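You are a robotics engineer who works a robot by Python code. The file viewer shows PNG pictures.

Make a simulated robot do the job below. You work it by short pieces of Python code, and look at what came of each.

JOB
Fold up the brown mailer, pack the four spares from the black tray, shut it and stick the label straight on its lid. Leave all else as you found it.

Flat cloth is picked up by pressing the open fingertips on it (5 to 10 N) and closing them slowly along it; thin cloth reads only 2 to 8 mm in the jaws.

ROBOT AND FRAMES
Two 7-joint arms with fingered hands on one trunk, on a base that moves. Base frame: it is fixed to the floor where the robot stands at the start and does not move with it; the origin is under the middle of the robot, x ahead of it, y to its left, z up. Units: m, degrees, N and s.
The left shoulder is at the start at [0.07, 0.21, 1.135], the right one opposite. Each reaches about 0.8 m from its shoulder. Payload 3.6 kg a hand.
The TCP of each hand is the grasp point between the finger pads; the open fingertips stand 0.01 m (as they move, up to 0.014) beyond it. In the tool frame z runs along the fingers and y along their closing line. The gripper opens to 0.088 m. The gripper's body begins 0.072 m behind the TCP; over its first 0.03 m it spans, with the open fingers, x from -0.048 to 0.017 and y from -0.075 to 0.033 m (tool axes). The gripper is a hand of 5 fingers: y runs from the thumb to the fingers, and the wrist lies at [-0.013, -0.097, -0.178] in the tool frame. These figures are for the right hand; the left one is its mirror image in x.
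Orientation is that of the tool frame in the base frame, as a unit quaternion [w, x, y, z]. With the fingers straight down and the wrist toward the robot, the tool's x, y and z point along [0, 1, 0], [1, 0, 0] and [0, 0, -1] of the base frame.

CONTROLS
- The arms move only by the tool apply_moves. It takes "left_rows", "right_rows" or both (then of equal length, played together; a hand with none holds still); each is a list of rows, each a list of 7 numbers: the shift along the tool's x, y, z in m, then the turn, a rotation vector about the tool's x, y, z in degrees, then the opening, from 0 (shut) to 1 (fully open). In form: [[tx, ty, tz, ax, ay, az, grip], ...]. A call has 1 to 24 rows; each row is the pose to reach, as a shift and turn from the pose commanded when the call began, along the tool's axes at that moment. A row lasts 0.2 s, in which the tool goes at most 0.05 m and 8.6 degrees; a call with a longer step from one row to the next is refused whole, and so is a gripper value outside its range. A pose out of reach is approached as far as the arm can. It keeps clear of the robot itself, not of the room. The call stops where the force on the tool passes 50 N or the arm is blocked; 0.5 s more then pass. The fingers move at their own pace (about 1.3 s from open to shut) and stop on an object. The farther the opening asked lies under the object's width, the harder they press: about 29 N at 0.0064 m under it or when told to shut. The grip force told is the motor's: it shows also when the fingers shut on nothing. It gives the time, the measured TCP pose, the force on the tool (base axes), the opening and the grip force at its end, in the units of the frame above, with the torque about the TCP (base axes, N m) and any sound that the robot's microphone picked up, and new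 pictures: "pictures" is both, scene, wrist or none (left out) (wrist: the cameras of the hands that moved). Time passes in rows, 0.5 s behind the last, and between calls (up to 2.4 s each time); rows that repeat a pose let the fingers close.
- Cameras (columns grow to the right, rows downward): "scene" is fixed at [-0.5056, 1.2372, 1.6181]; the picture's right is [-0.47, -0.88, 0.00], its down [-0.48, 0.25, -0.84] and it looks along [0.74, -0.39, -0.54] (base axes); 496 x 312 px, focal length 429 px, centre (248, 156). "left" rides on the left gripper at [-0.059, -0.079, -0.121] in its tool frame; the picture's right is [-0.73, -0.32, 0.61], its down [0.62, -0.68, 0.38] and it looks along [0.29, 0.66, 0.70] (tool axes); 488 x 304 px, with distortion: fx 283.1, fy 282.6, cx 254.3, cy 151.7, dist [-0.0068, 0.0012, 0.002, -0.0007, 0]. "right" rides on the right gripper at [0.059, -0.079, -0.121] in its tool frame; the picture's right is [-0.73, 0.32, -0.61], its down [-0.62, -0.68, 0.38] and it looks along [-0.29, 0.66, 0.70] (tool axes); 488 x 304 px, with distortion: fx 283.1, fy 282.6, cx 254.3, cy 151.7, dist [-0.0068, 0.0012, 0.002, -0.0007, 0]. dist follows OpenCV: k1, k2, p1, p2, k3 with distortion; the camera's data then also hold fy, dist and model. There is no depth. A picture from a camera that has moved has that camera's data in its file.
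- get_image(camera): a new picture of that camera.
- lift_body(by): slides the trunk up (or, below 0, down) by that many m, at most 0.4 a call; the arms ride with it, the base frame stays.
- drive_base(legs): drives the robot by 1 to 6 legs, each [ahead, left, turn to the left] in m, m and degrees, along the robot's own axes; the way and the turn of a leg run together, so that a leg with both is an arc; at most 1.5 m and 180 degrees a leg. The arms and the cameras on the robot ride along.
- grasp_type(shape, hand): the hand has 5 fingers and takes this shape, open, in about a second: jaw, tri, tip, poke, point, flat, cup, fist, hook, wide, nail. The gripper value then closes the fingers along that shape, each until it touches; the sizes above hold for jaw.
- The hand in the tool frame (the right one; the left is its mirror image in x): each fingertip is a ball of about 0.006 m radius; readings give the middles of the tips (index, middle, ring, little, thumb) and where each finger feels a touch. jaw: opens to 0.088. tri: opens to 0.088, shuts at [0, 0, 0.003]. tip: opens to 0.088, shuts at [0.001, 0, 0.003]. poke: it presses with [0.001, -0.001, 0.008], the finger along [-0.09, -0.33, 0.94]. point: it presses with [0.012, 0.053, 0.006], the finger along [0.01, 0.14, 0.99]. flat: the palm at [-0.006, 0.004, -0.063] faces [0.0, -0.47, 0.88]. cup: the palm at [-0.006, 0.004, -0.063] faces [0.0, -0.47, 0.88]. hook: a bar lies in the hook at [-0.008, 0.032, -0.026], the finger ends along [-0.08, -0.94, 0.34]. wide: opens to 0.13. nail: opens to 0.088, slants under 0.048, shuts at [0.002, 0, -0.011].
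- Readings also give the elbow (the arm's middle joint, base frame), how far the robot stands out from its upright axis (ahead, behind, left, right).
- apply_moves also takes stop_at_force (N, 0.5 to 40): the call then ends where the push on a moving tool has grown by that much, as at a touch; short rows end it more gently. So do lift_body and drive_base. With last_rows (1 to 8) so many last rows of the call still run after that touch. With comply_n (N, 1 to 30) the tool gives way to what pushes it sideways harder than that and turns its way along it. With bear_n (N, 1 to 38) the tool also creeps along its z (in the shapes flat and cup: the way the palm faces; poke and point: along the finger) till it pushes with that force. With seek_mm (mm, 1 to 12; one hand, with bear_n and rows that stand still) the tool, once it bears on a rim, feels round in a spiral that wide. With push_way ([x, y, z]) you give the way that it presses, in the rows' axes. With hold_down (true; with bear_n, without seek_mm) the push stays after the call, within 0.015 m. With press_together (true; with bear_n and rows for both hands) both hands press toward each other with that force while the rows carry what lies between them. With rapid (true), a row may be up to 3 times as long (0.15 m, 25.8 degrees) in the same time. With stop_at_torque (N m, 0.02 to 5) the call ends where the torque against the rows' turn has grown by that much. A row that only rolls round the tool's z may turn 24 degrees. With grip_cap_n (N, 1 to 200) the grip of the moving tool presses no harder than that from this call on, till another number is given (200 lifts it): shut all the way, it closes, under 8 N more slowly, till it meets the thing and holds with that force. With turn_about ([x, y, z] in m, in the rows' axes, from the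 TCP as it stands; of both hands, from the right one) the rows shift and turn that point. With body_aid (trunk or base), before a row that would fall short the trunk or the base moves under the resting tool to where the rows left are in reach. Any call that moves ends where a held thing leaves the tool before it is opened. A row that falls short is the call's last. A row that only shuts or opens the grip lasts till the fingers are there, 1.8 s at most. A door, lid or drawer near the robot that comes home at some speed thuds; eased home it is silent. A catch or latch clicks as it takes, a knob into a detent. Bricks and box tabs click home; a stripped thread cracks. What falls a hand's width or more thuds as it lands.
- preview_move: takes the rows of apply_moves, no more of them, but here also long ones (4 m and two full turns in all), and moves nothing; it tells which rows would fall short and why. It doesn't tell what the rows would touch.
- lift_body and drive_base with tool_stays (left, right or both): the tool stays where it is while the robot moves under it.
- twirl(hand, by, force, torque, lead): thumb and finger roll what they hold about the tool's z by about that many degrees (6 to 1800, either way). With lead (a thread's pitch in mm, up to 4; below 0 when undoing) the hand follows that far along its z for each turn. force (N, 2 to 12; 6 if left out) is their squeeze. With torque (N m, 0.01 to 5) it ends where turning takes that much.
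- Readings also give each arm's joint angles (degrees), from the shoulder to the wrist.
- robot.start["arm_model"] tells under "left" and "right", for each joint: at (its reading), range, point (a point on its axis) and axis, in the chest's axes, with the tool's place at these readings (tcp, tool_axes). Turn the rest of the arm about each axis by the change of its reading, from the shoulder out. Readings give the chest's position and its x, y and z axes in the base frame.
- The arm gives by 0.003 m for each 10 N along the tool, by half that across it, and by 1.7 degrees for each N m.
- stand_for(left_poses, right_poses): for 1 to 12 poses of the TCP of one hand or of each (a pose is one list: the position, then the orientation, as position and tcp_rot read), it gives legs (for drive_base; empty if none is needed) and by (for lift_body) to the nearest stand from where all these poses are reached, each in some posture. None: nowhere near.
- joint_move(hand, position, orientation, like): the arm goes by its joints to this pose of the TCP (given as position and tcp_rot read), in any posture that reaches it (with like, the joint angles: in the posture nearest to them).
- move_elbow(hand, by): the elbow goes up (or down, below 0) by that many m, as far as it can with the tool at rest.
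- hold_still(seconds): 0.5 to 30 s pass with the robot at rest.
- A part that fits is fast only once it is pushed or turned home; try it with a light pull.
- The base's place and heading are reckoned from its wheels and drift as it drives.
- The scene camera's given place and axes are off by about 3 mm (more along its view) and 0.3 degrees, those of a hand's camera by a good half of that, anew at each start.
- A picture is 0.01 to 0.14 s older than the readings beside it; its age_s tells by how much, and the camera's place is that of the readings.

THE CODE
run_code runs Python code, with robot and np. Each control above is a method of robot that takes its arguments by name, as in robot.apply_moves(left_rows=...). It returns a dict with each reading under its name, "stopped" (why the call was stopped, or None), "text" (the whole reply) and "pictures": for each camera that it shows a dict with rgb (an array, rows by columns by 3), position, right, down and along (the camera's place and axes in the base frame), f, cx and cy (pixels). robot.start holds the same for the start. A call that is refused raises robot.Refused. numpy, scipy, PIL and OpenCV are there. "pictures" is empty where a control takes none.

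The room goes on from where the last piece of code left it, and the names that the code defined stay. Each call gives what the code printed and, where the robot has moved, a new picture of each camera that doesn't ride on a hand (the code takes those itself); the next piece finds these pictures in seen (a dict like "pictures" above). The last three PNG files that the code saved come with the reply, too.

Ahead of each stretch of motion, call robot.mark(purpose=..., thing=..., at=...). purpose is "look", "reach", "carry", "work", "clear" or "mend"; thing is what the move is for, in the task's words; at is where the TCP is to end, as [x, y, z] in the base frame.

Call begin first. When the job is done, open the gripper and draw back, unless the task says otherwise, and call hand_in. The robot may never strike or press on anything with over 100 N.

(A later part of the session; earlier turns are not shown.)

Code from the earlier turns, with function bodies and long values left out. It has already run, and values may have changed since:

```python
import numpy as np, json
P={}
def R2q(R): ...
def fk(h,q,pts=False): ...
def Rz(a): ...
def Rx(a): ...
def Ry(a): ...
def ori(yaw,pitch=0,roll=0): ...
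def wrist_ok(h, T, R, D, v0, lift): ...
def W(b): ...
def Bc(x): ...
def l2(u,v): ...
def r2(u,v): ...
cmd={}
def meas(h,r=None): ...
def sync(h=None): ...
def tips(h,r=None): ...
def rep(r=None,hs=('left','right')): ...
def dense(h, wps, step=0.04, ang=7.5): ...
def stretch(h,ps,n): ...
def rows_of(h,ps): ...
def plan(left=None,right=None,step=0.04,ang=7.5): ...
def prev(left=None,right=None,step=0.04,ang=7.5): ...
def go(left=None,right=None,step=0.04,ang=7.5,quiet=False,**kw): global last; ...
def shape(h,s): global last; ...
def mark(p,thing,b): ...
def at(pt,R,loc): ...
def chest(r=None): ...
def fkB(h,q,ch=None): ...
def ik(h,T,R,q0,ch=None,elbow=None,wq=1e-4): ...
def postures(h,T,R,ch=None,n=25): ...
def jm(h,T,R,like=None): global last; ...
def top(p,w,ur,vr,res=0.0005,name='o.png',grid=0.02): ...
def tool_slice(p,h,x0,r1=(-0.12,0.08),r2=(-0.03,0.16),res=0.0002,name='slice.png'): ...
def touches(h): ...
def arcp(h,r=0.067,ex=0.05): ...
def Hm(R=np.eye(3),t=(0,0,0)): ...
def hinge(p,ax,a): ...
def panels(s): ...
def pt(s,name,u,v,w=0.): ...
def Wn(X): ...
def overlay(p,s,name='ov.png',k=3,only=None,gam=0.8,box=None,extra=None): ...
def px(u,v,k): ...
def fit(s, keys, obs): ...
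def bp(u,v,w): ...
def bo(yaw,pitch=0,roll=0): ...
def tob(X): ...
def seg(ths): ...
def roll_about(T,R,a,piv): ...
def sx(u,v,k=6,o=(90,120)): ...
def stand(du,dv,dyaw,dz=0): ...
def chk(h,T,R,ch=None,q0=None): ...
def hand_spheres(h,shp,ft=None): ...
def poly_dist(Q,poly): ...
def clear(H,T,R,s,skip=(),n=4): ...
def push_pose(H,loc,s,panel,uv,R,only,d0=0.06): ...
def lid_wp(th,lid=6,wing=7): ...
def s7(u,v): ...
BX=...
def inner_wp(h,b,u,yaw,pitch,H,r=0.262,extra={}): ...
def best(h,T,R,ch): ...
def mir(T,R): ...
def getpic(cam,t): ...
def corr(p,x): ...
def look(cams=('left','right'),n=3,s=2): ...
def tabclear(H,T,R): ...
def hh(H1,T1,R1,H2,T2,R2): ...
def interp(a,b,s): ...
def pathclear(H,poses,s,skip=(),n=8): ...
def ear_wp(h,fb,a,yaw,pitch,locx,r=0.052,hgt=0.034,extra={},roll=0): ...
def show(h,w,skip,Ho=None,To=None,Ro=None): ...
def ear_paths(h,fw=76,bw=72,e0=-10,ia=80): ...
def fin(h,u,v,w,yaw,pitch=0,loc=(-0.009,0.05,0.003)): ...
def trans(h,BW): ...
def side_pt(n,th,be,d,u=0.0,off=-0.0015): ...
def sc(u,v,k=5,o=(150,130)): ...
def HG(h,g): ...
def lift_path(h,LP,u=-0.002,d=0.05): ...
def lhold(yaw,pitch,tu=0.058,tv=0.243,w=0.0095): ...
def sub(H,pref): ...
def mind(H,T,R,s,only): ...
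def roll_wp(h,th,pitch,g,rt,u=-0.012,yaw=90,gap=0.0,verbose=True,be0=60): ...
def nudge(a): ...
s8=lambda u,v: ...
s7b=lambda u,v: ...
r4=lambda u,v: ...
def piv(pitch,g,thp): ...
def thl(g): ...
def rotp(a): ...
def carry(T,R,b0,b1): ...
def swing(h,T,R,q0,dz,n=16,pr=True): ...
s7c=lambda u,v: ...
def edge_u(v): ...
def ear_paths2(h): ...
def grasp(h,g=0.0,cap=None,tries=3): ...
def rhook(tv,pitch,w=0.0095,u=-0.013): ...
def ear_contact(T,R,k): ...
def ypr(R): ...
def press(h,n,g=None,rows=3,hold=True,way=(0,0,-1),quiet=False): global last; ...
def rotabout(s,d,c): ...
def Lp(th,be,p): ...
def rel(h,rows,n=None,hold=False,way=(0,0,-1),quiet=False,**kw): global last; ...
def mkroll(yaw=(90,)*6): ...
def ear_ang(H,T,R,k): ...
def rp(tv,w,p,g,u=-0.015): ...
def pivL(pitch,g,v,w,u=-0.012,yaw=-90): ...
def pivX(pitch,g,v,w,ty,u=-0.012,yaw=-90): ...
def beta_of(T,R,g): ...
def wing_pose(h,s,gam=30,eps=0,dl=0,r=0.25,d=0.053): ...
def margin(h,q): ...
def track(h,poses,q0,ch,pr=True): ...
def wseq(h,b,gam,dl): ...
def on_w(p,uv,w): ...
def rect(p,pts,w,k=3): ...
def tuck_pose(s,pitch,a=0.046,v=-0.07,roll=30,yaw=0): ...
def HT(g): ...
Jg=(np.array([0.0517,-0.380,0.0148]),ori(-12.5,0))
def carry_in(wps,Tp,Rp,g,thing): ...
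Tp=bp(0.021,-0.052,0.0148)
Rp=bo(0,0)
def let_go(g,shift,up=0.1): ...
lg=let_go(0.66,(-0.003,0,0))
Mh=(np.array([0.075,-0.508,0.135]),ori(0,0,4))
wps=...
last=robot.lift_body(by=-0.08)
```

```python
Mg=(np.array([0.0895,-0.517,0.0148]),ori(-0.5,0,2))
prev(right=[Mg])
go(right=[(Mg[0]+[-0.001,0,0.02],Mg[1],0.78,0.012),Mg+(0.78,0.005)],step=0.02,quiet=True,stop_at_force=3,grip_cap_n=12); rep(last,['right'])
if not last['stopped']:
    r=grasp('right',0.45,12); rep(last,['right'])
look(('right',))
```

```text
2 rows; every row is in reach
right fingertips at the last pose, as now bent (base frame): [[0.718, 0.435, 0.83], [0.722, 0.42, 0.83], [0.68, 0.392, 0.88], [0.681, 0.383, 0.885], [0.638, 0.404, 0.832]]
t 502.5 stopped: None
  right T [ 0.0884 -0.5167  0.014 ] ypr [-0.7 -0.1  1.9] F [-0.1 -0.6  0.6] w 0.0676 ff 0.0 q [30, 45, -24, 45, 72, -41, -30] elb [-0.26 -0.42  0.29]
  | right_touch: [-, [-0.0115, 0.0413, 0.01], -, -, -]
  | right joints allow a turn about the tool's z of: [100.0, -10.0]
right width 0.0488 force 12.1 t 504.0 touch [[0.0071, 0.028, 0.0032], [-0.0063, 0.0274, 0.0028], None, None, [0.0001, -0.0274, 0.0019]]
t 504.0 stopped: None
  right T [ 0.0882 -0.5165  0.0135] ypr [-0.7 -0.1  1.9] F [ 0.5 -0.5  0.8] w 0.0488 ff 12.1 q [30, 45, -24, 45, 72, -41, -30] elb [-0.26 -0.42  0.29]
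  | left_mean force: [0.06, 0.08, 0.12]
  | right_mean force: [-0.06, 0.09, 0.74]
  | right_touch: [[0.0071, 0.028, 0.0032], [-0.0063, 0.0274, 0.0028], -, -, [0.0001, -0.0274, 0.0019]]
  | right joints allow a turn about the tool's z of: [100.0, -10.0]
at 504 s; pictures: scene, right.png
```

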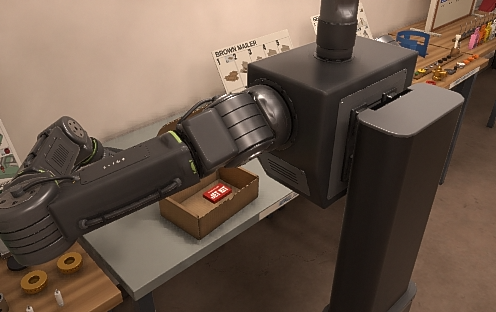

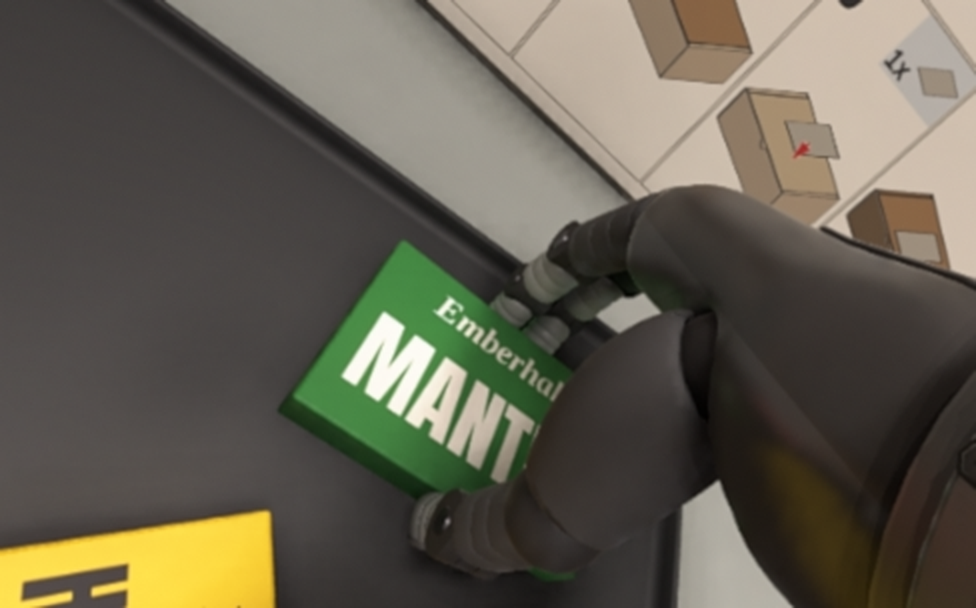

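```python
Tp=bp(0.0165,0.052,0.0135); Rp=bo(0,0,2)
mark('carry','green MANTLE box',Tp)
last=robot.lift_body(by=0.08); sync(); print(last['stopped'],last['right_grip_width'],meas('right')[0])
wps=[(np.array([0.04,-0.4,0.12]),ori(1,0,2)),(bp(-0.004,-0.23,0.13),bo(-2,0,2)),(bp(0.0,-0.06,0.13),bo(0,0,2)),(bp(0.008,0.04,0.118),bo(0,0,2)),(bp(0.013,0.052,0.09),bo(0,0,2))]
pathclear(HT(0.62),wps+[(Tp,Rp)],BX,skip=('base',))
prev(right=wps+[(Tp,Rp)])
carry_in(wps,Tp,Rp,0.45,'green MANTLE box')
look(('right','scene')); overlay(P['scene'],BX,'c.png',k=6,box=(130,100,290,260)); overlay(P['right'],BX,'b.png',k=2)
```

```text
None 0.0488 [ 0.08836448 -0.51739635  0.0938    ]
  seg 0 (0.0565, 'wR', 'f0_0.5', [0.238, -0.226, 0.044]) tab (0.1105, 'th_1.0')
  seg 1 (0.0239, 'lid', 'f1_0.5', [0.237, -0.069, 0.031]) tab (0.1205, 'th_1.0')
  seg 2 (0.0159, 'lid', 'f1_0.5', [0.225, 0.031, 0.023]) tab (0.1085, 'th_1.0')
  seg 3 (0.0109, 'lid', 'f1_0.5', [0.197, 0.043, 0.018]) tab (0.0805, 'th_1.0')
  seg 4 (0.0068, 'back', 'f1_0.5', [0.12, 0.043, 0.014]) tab (0.004, 'th_1.0')
20 rows; every row is in reach
right fingertips at the last pose, as now bent (base frame): [[0.43, 0.951, 0.833], [0.436, 0.937, 0.833], [0.408, 0.91, 0.89], [0.412, 0.9, 0.894], [0.374, 0.921, 0.834]]
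None 0.0494 11.9
t 512.3 stopped: None
  right T [-0.0303  0.0589  0.0148] ypr [4.9 0.3 2.4] F [-0.  -0.7  1.4] w 0.0494 ff 12.3 q [11, 0, -52, 77, -20, -57, 55] elb [-0.31 -0.19  0.25]
  | right_touch: [[0.007, 0.0283, 0.0028], [-0.0069, 0.0286, 0.0035], -, -, [0.0002, -0.0275, 0.0028]]
  | right joints allow a turn about the tool's z of: [10.0, -120.0]
at 512 s; pictures: scene, scene.png, c.png, b.png
```

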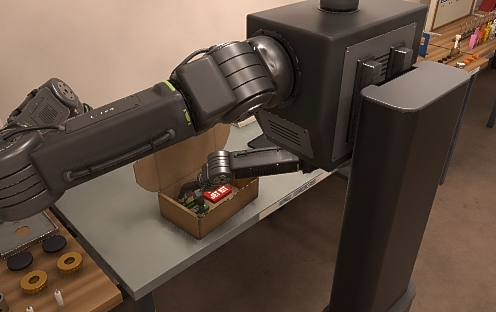

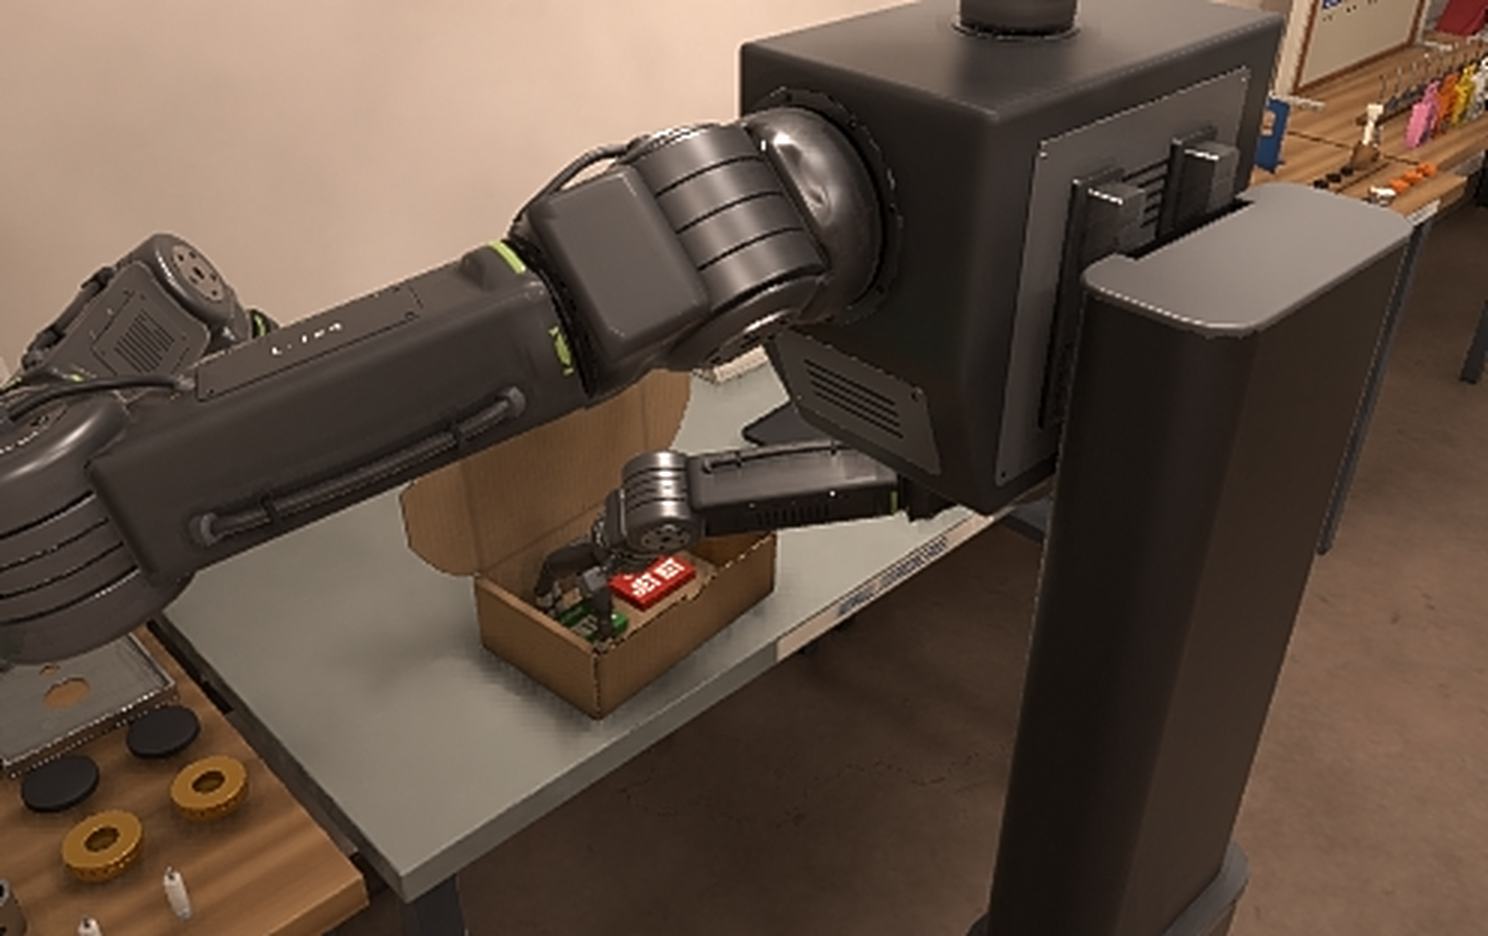

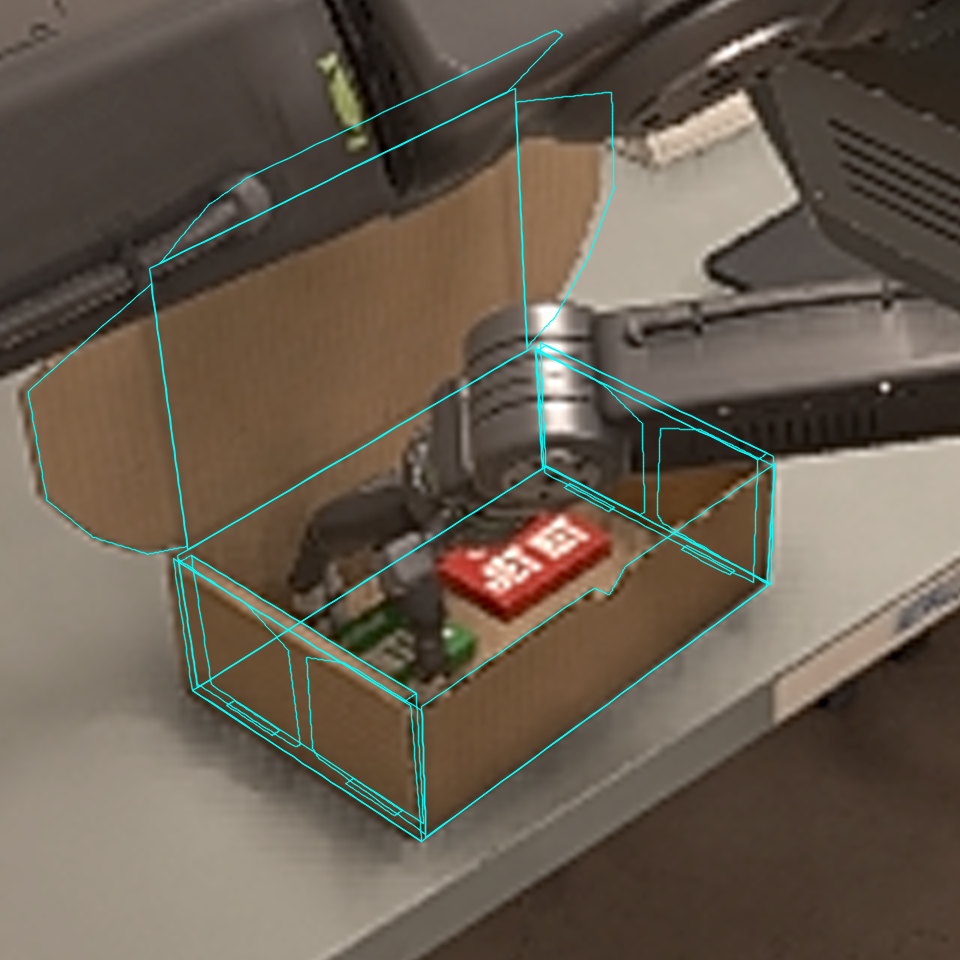

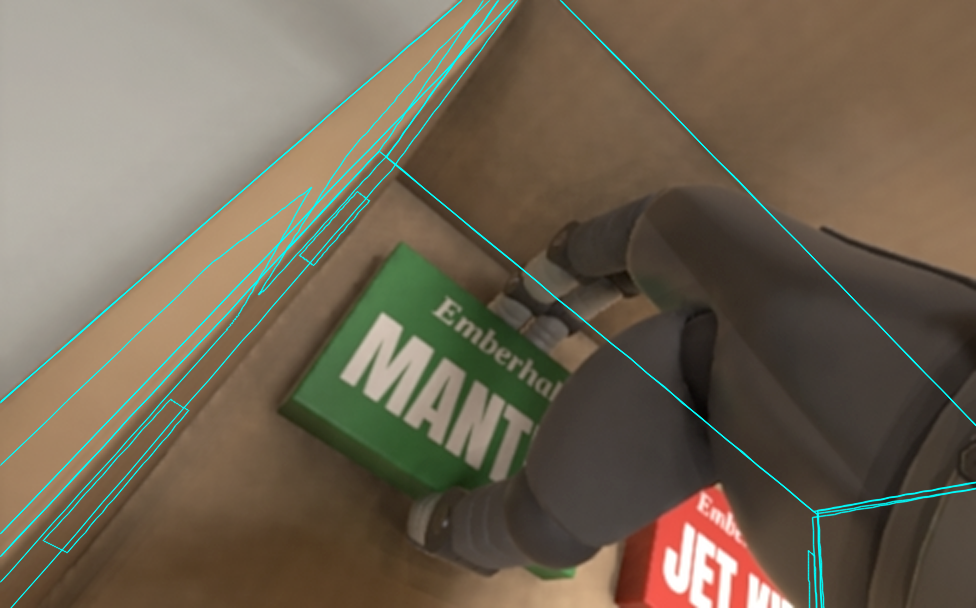

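```python
lg=let_go(0.73,(-0.003,0,0))
Hh=(np.array([-0.014,-0.482,0.07]),ori(36.6,0))
wps=[(bp(0.003,0.045,0.095),bo(1,0,1),0.76),(bp(-0.008,-0.02,0.128),bo(5,0),0.82),(bp(-0.014,-0.22,0.135),bo(16,0),0.92),(np.array([-0.025,-0.4,0.115]),ori(31,0),1.0),Hh+(1.0,)]
pathclear(HT(0.85),lg[1:]+wps,BX,skip=('base',))
prev(right=wps+[(np.array([-0.008,-0.485,0.0148]),Hh[1])])
mark('clear','green MANTLE box',wps[0][0])
go(right=lg+wps[:1],step=0.035,ang=8,quiet=True); print(last['stopped'])
mark('reach','yellow HOSE SEAL box',np.array([-0.008,-0.485,0.0148]))
go(right=wps[1:],step=0.045,ang=8); sync('right')
look(('right','scene')); top(P['right'],0.0142,(-0.13,0.1),(-0.58,-0.34),name='a.png',res=0.0003); overlay(P['right'],None,'b.png',k=3); overlay(P['scene'],BX,'c.png',k=6,box=(130,100,290,260))
```

```text
seg 0 (0.0072, 'back', 'f1_0.5', [0.126, 0.044, 0.014]) tab (0.0071, 'th_1.0')
  seg 1 (0.0092, 'back', 'f1_0.5', [0.154, 0.044, 0.016]) tab (0.0351, 'th_1.0')
  seg 2 (0.0173, 'lid', 'f1_0.5', [0.205, 0.037, 0.025]) tab (0.0855, 'th_1.0')
  seg 3 (0.0279, 'lid', 'f1_0.5', [0.238, -0.024, 0.035]) tab (0.1185, 'th_1.0')
  seg 4 (0.0465, 'wR', 'f1_0.5', [0.245, -0.214, 0.041]) tab (0.1055, 'th_1.0')
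  seg 5 (0.2022, 'wR', 'f0_0.6', [0.214, -0.379, 0.062]) tab (0.0605, 'th_1.0')
21 rows; every row is in reach
right fingertips at the last pose, as now bent (base frame): [[0.592, 0.447, 0.832], [0.604, 0.439, 0.832], [0.594, 0.403, 0.89], [0.602, 0.396, 0.894], [0.561, 0.393, 0.832]]
None
t 518.8 stopped: None
  left T [-0.0071  0.2518  0.2791] ypr [-132.   -12.1   32. ] F [ 0.7 -0.8 -0.6] w 0.0586 ff 0.1 q [43, 74, -55, 111, 109, -60, -114] elb [-0.29  0.5   0.48]
  right T [-0.0111 -0.4848  0.0687] ypr [36.6 -0.3  0.1] F [ 0.2  0.6 -0.8] w 0.0868 ff 0.1 q [16, 56, -29, 56, 106, -48, -75] elb [-0.33 -0.45  0.38]
  | right joints allow a turn about the tool's z of: [20.0, -30.0]
at 519 s; pictures: scene, a.png, b.png, c.png
```

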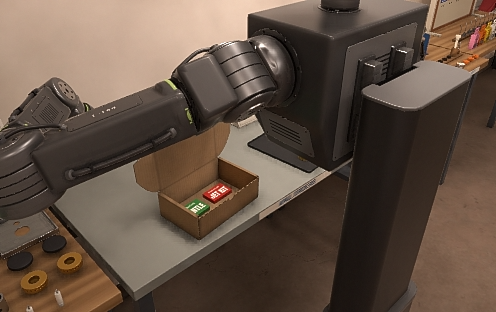

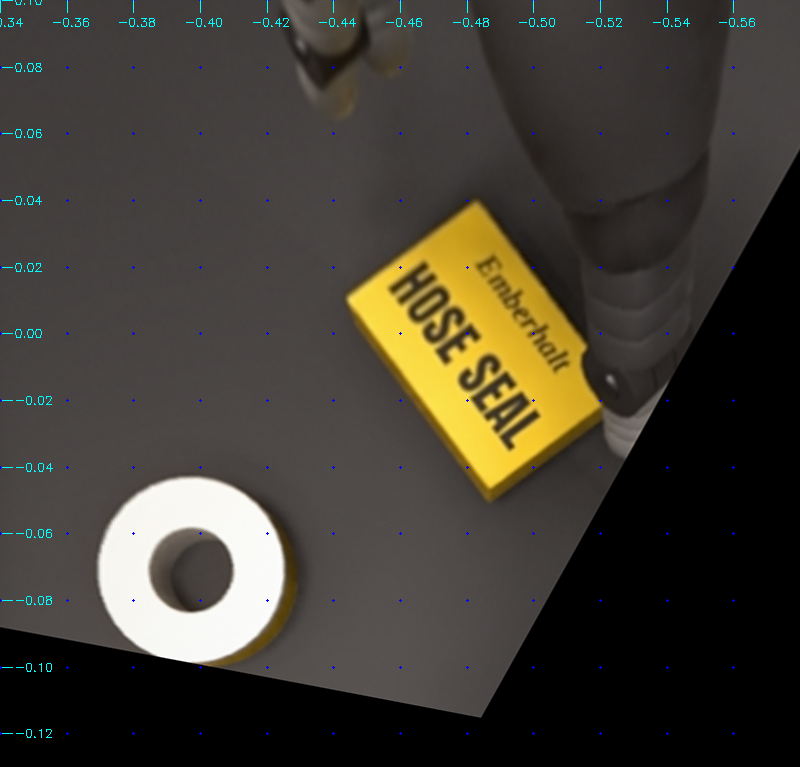

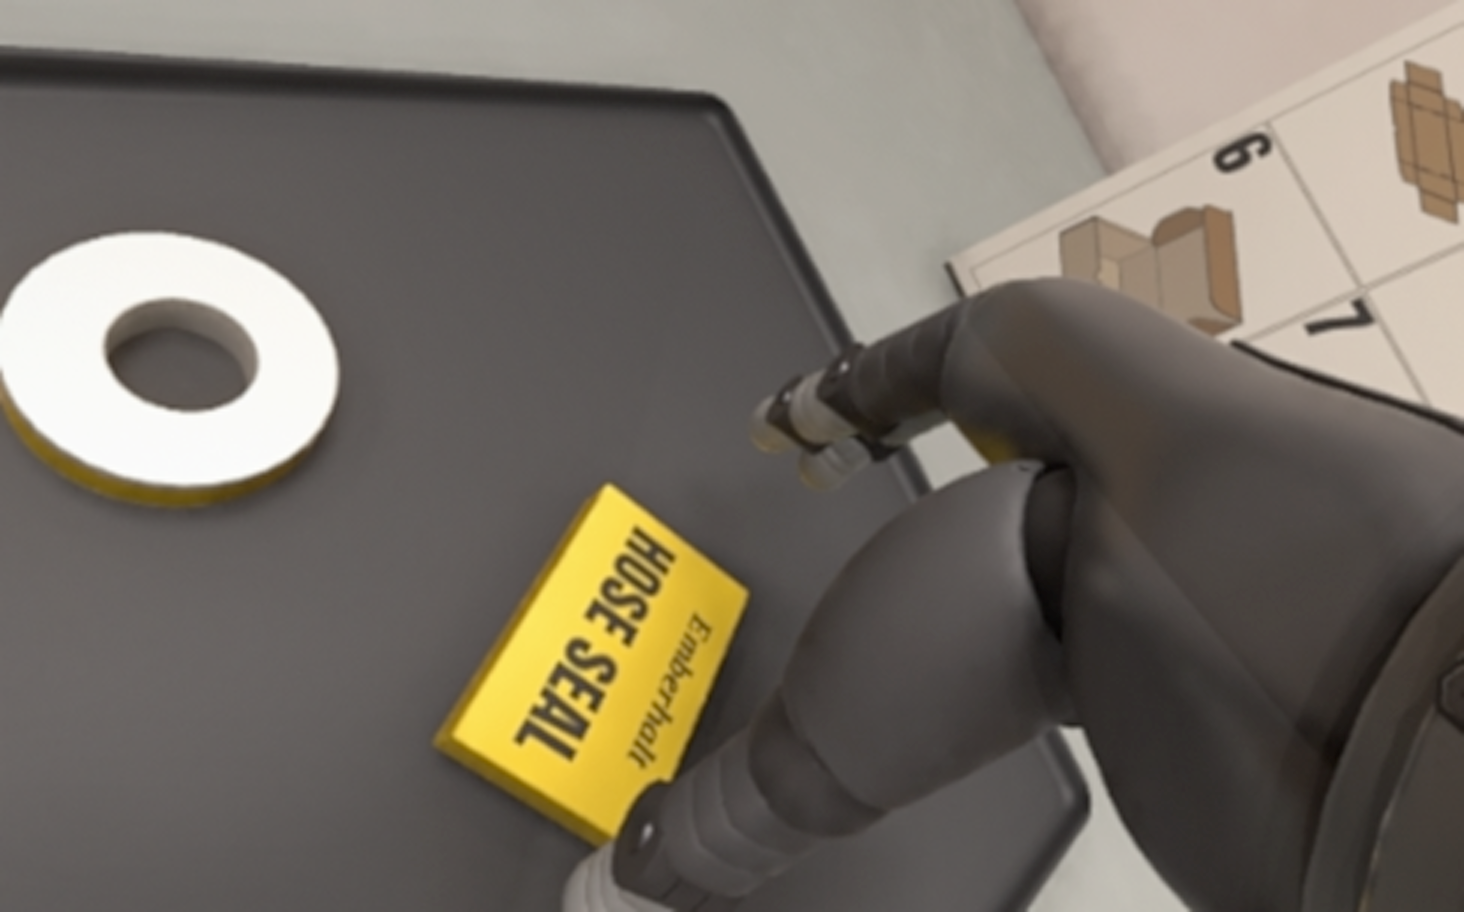

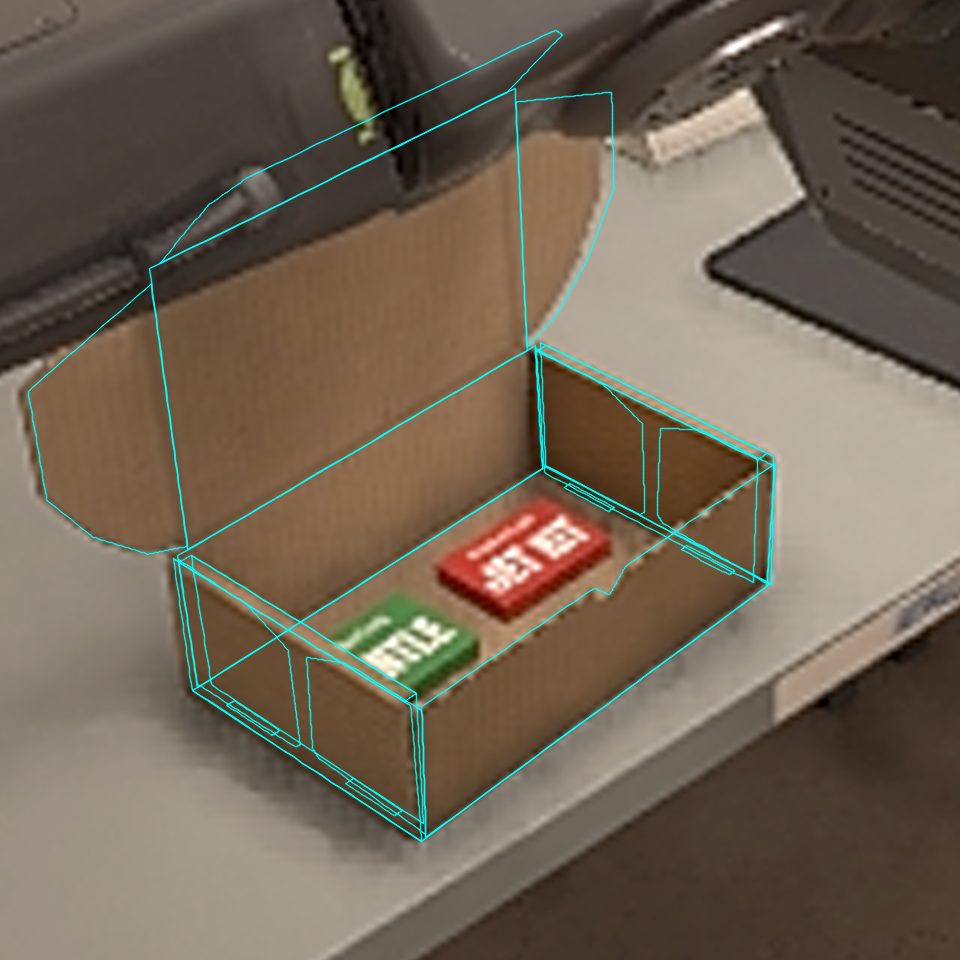

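```python
Hg=(np.array([-0.004,-0.485,0.0146]),ori(36.8,0))
go(right=[(Hg[0]+[0,0,0.02],Hg[1],1.0,0.018),Hg+(1.0,0.006)],step=0.02,quiet=True,stop_at_force=3,grip_cap_n=12); rep(last,['right'])
if not last['stopped'] or meas('right')[0][2]<0.0165:
    r=grasp('right',0.6,12); rep(last,['right'])
Tp=bp(-0.039,0.04,0.0145); Rp=bo(90,0)
wps=[(cmd['right'][0]+[-0.002,0.003,0.03],cmd['right'][1]),(np.array([-0.025,-0.41,0.1]),ori(45,0)),(bp(-0.03,-0.25,0.13),bo(62,0)),(bp(-0.036,-0.08,0.13),bo(82,0)),(bp(-0.038,0.025,0.118),bo(90,0)),(bp(-0.039,0.04,0.09),bo(90,0))]
pathclear(HT(0.85),wps+[(Tp,Rp)],BX,skip=('base',))
prev(right=wps+[(Tp,Rp)])
look(('right',))
```

```text
t 521.5 stopped: None
  right T [-0.0051 -0.4839  0.0167] ypr [36.6 -0.2 -0.1] F [ 0.7 -0.6  1. ] w 0.0868 ff 0.1 q [23, 45, -28, 37, 105, -50, -89] elb [-0.29 -0.42  0.35]
  | right joints allow a turn about the tool's z of: [20.0, -10.0]
right width 0.0677 force 11.9 t 523.0 touch [[0.0075, 0.0346, 0.0043], [-0.0072, 0.0351, 0.0031], None, None, [0.001, -0.0351, 0.0013]]
t 523.0 stopped: None
  right T [-0.0051 -0.484   0.0165] ypr [36.5 -0.3 -0.3] F [ 0.3 -0.6  0.4] w 0.0677 ff 11.9 q [23, 45, -28, 37, 105, -50, -89] elb [-0.29 -0.41  0.35]
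  | left_mean force: [-0.19, -0.2, 0.19]
  | right_mean force: [0.23, 0.03, 0.02]
  | right_touch: [[0.0075, 0.0346, 0.0043], [-0.0072, 0.0351, 0.0031], -, -, [0.001, -0.0351, 0.0013]]
  | right joints allow a turn about the tool's z of: [20.0, -10.0]
  seg 0 (0.2075, 'wR', 'f1_0.5', [0.21, -0.387, 0.054]) tab (0.0351, 'th_1.0')
  seg 1 (0.0757, 'wR', 'f1_0.5', [0.24, -0.209, 0.078]) tab (0.0905, 'th_1.0')
  seg 2 (0.0365, 'sR', 'th_1.0', [-0.042, -0.197, -0.046]) tab (0.1205, 'th_1.0')
  seg 3 (0.0123, 'tuck', 'wrist', [0.423, -0.072, 0.034]) tab (0.1085, 'th_1.0')
  seg 4 (0.0114, 'tuck', 'wrist', [0.416, -0.066, 0.041]) tab (0.0805, 'th_1.0')
  seg 5 (0.0121, 'iL', 'f1_0.5', [-0.031, 0.208, -0.022]) tab (0.005, 'th_1.0')
20 rows; every row is in reach
right fingertips at the last pose, as now bent (base frame): [[0.333, 0.934, 0.83], [0.347, 0.94, 0.831], [0.376, 0.904, 0.885], [0.384, 0.906, 0.89], [0.368, 0.865, 0.831]]
at 523 s; pictures: scene, right.png
```

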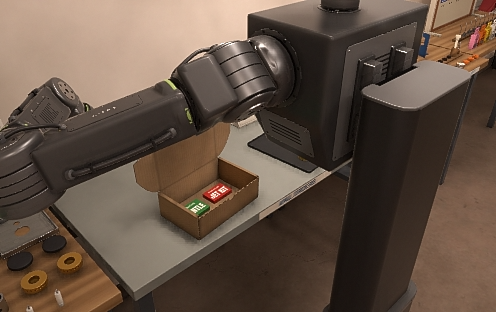

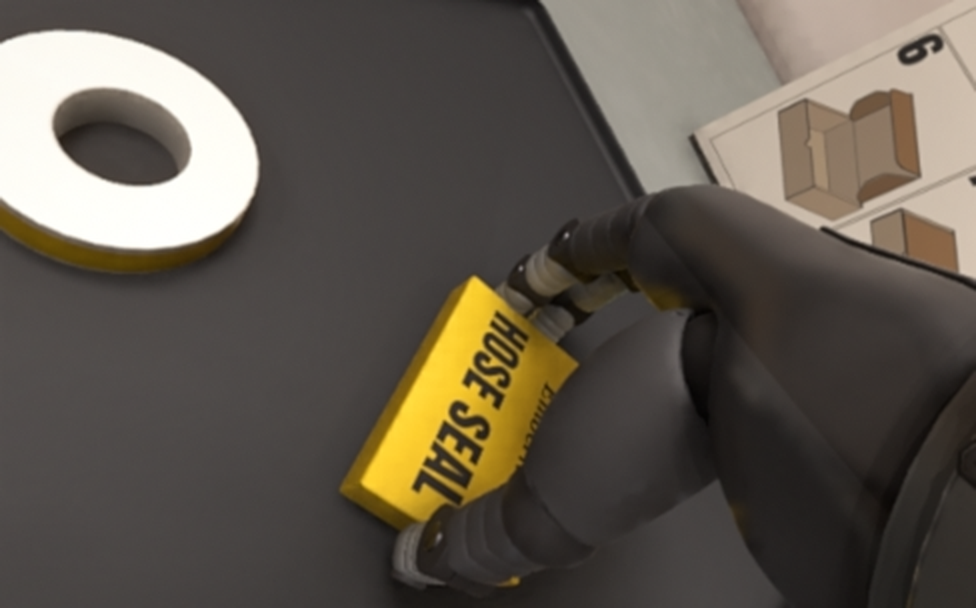

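```python
Tp=bp(-0.0385,0.04,0.0155)
wps=[(cmd['right'][0]+[-0.002,0.003,0.03],cmd['right'][1]),(np.array([-0.03,-0.41,0.1]),ori(45,0)),(bp(-0.04,-0.25,0.122),bo(62,0)),(bp(-0.05,-0.08,0.12),bo(82,0)),(bp(-0.048,0.02,0.11),bo(90,0)),(bp(-0.041,0.04,0.085),bo(90,0))]
pathclear(HT(0.85),wps[2:]+[(Tp,Rp)],BX,skip=('base',))
carry_in(wps,Tp,Rp,0.6,'yellow HOSE SEAL box')
look(('right','scene')); overlay(P['scene'],BX,'c.png',k=6,box=(130,100,290,260)); overlay(P['right'],BX,'b.png',k=2)
```

```text
seg 0 (0.0265, 'sR', 'th_1.0', [-0.056, -0.197, -0.036]) tab (0.1105, 'th_1.0')
  seg 1 (0.0211, 'tuck', 'wrist', [0.424, -0.077, 0.046]) tab (0.1005, 'th_1.0')
  seg 2 (0.0175, 'tuck', 'wrist', [0.404, -0.06, 0.057]) tab (0.0755, 'th_1.0')
  seg 3 (0.0121, 'iL', 'f1_0.5', [-0.031, 0.21, -0.022]) tab (0.006, 'th_1.0')
None 0.0677 12.0
t 530.2 stopped: None
  right T [-0.0829  0.038   0.0144] ypr [95.1 -0.4 -0. ] F [-0.1 -0.9  0.8] w 0.0676 ff 12.0 q [26, 15, -64, 76, 62, -53, -58] elb [-0.25 -0.27  0.28]
  | right_touch: [[0.0083, 0.0341, 0.004], [-0.0067, 0.0351, 0.0034], -, -, [0.0001, -0.0348, 0.0009]]
  | right joints allow a turn about the tool's z of: [90.0, -80.0]
at 530 s; pictures: scene, scene.png, c.png, b.png
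```

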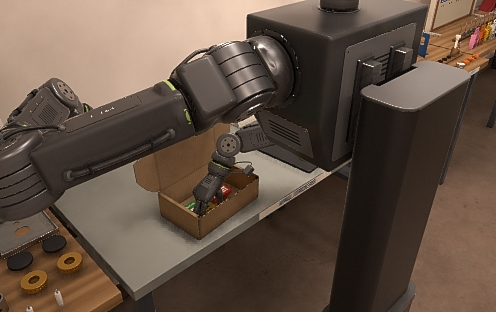

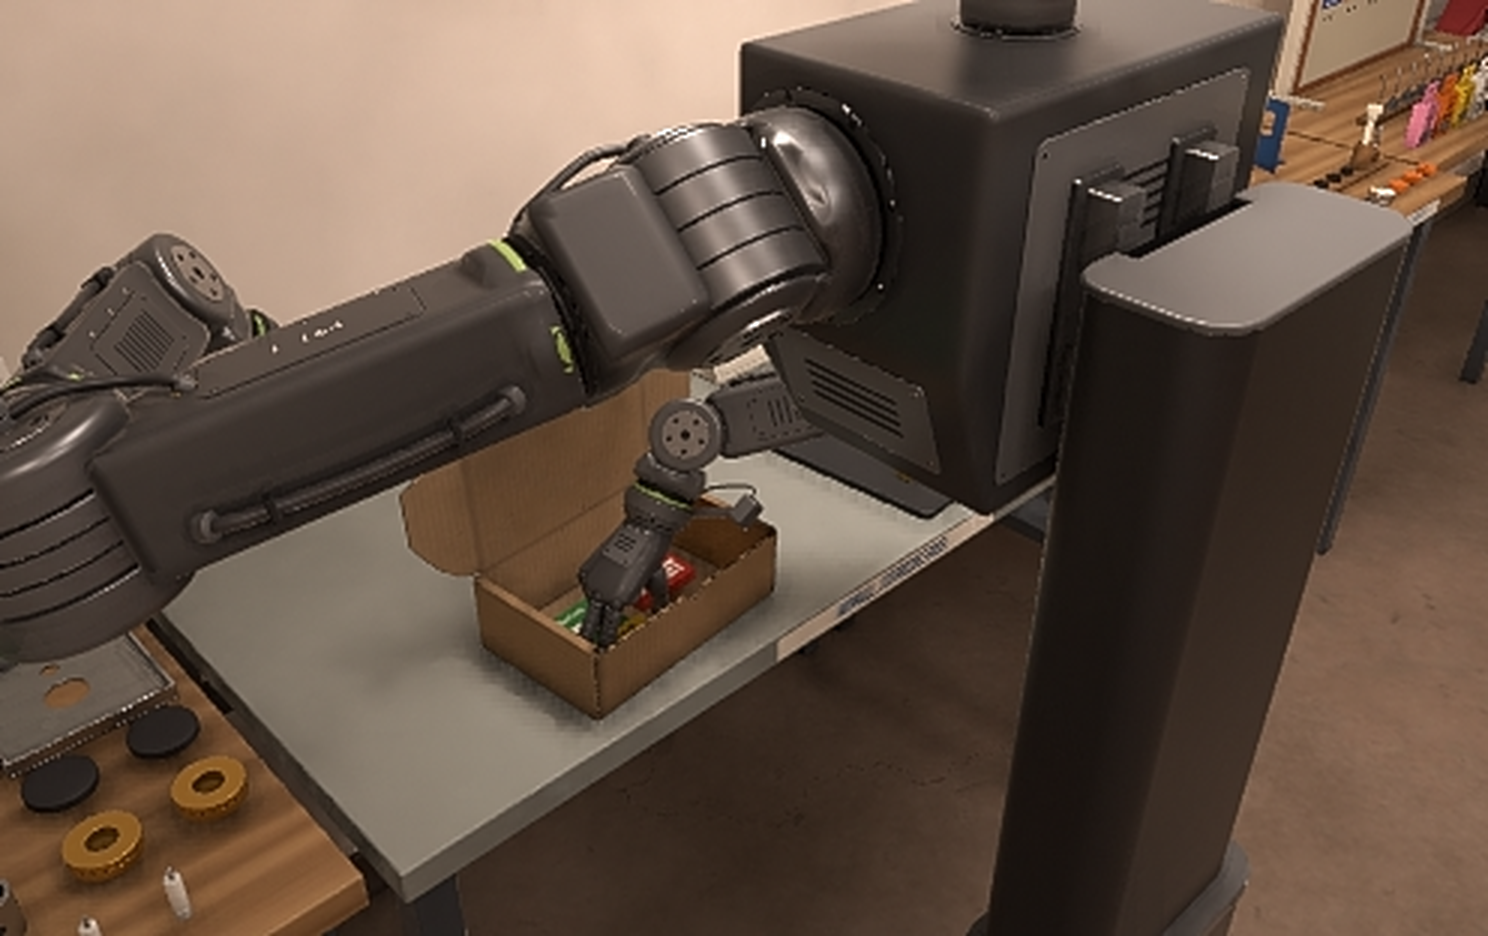

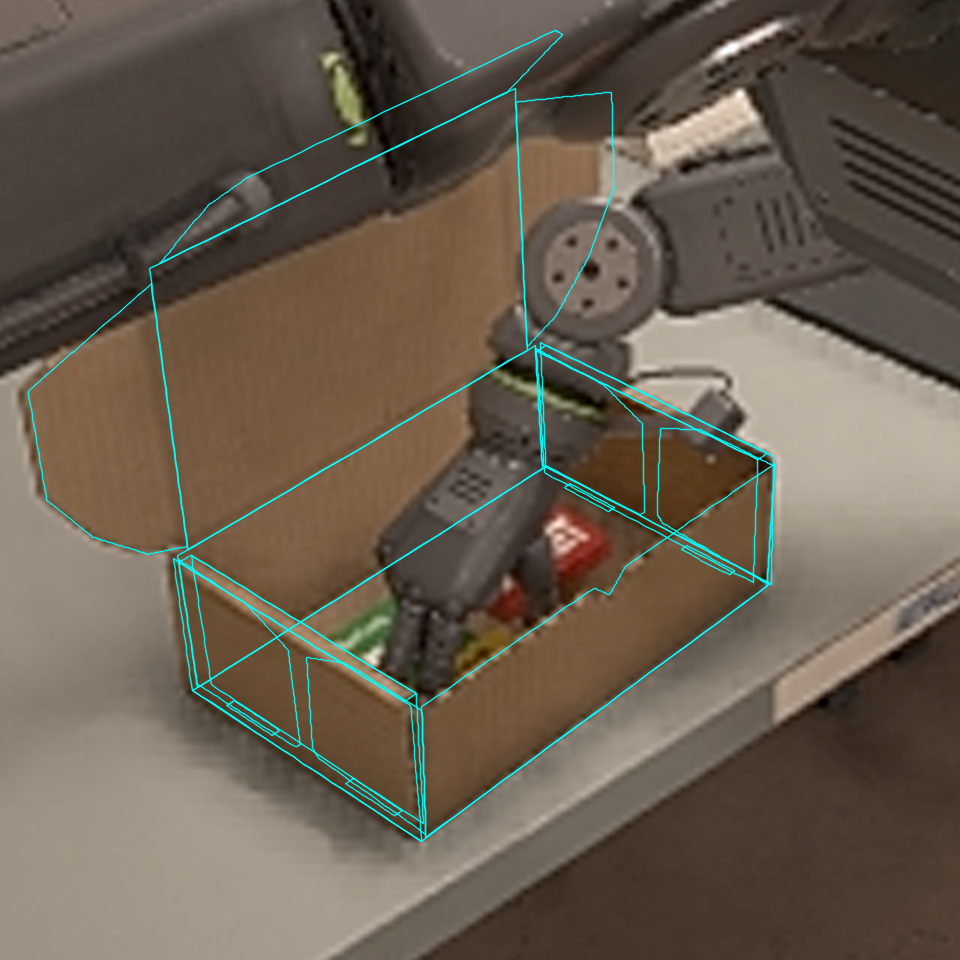

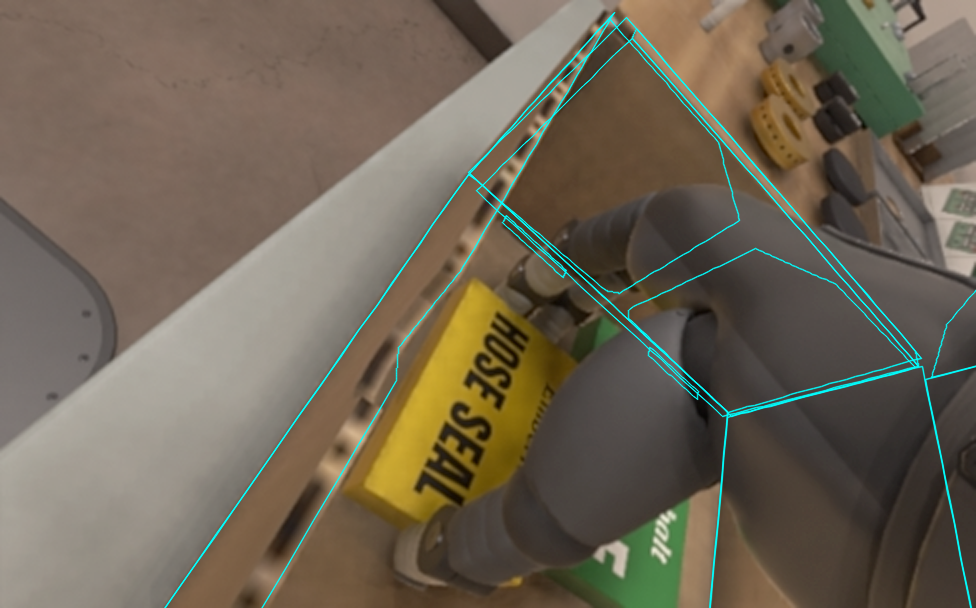

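```python
R_=P['right']
for q,w in (((476,279),0.0135),((360,485),0.0135),((577,363),0.0135),((343,491),0.003),((548,572),0.013)): print(tob(on_w(R_,px(*q,2),w)).round(4))
```

```text
[-0.0584  0.0724  0.0135]
[-0.0587  0.0009  0.0135]
[-0.0135  0.0732  0.0135]
[-0.0585  0.0012  0.003 ]
[-0.0013  0.0091  0.013 ]
at 530 s; pictures: none, as the robot has not moved
```

```python
lg=let_go(0.9,(0,0,0))
Th_=(np.array([-0.074,-0.395,0.06]),ori(45,0))
wps=[(bp(-0.043,0.036,0.085),bo(90,0),0.88),(bp(-0.05,-0.0,0.112),bo(88,0),0.85),(bp(-0.05,-0.12,0.12),bo(74,0),0.85),(np.array([-0.075,-0.3,0.11]),ori(55,0),0.85),Th_+(0.85,)]
pathclear(HT(0.9),lg[1:]+wps,BX,skip=('base',))
prev(right=wps+[(np.array([-0.071,-0.3975,0.0148]),Th_[1])])
mark('clear','yellow HOSE SEAL box',wps[0][0])
go(right=lg+wps[:1],step=0.035,ang=8,quiet=True); print(last['stopped'])
mark('reach','tape roll',np.array([-0.071,-0.3975,0.0148]))
go(right=wps[1:],step=0.045,ang=8); sync('right')
look(('right','scene')); top(P['right'],0.0145,(-0.16,0.06),(-0.5,-0.28),name='a.png',res=0.0003); overlay(P['right'],BX,'b.png',k=2); overlay(P['scene'],BX,'c.png',k=6,box=(130,100,290,260))
```

```text
seg 0 (0.0136, 'iL', 'f1_0.5', [-0.03, 0.207, -0.024]) tab (0.0071, 'f0_1.0')
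  seg 1 (0.0136, 'iL', 'f1_0.5', [-0.03, 0.207, -0.024]) tab (0.0351, 'f0_1.0')
  seg 2 (0.0196, 'tuck', 'wrist', [0.402, -0.061, 0.059]) tab (0.0755, 'th_1.0')
  seg 3 (0.0235, 'sR', 'th_1.0', [-0.059, -0.2, -0.033]) tab (0.1025, 'th_1.0')
  seg 4 (0.0245, 'sR', 'f0_1.0', [-0.042, -0.198, -0.034]) tab (0.1005, 'th_1.0')
  seg 5 (0.124, 'wR', 'f1_0.5', [0.22, -0.265, 0.099]) tab (0.0505, 'th_1.0')
18 rows; every row is in reach
right fingertips at the last pose, as now bent (base frame): [[0.502, 0.521, 0.827], [0.515, 0.513, 0.828], [0.506, 0.468, 0.885], [0.515, 0.464, 0.888], [0.472, 0.449, 0.827]]
None
t 536.3 stopped: None
  left T [-0.0064  0.2522  0.2782] ypr [-132.   -12.1   32. ] F [-0.3  0.8  0.2] w 0.0586 ff 0.1 q [43, 74, -55, 111, 109, -60, -114] elb [-0.29  0.5   0.48]
  right T [-0.077  -0.3942  0.0554] ypr [45.   0.7  0.4] F [ 1.1 -0.4  0.6] w 0.076 ff 0.0 q [-1, 64, -32, 83, 107, -34, -70] elb [-0.38 -0.47  0.4 ]
  | right joints allow a turn about the tool's z of: [10.0, -140.0]
at 536 s; pictures: scene, a.png, b.png, c.png
```

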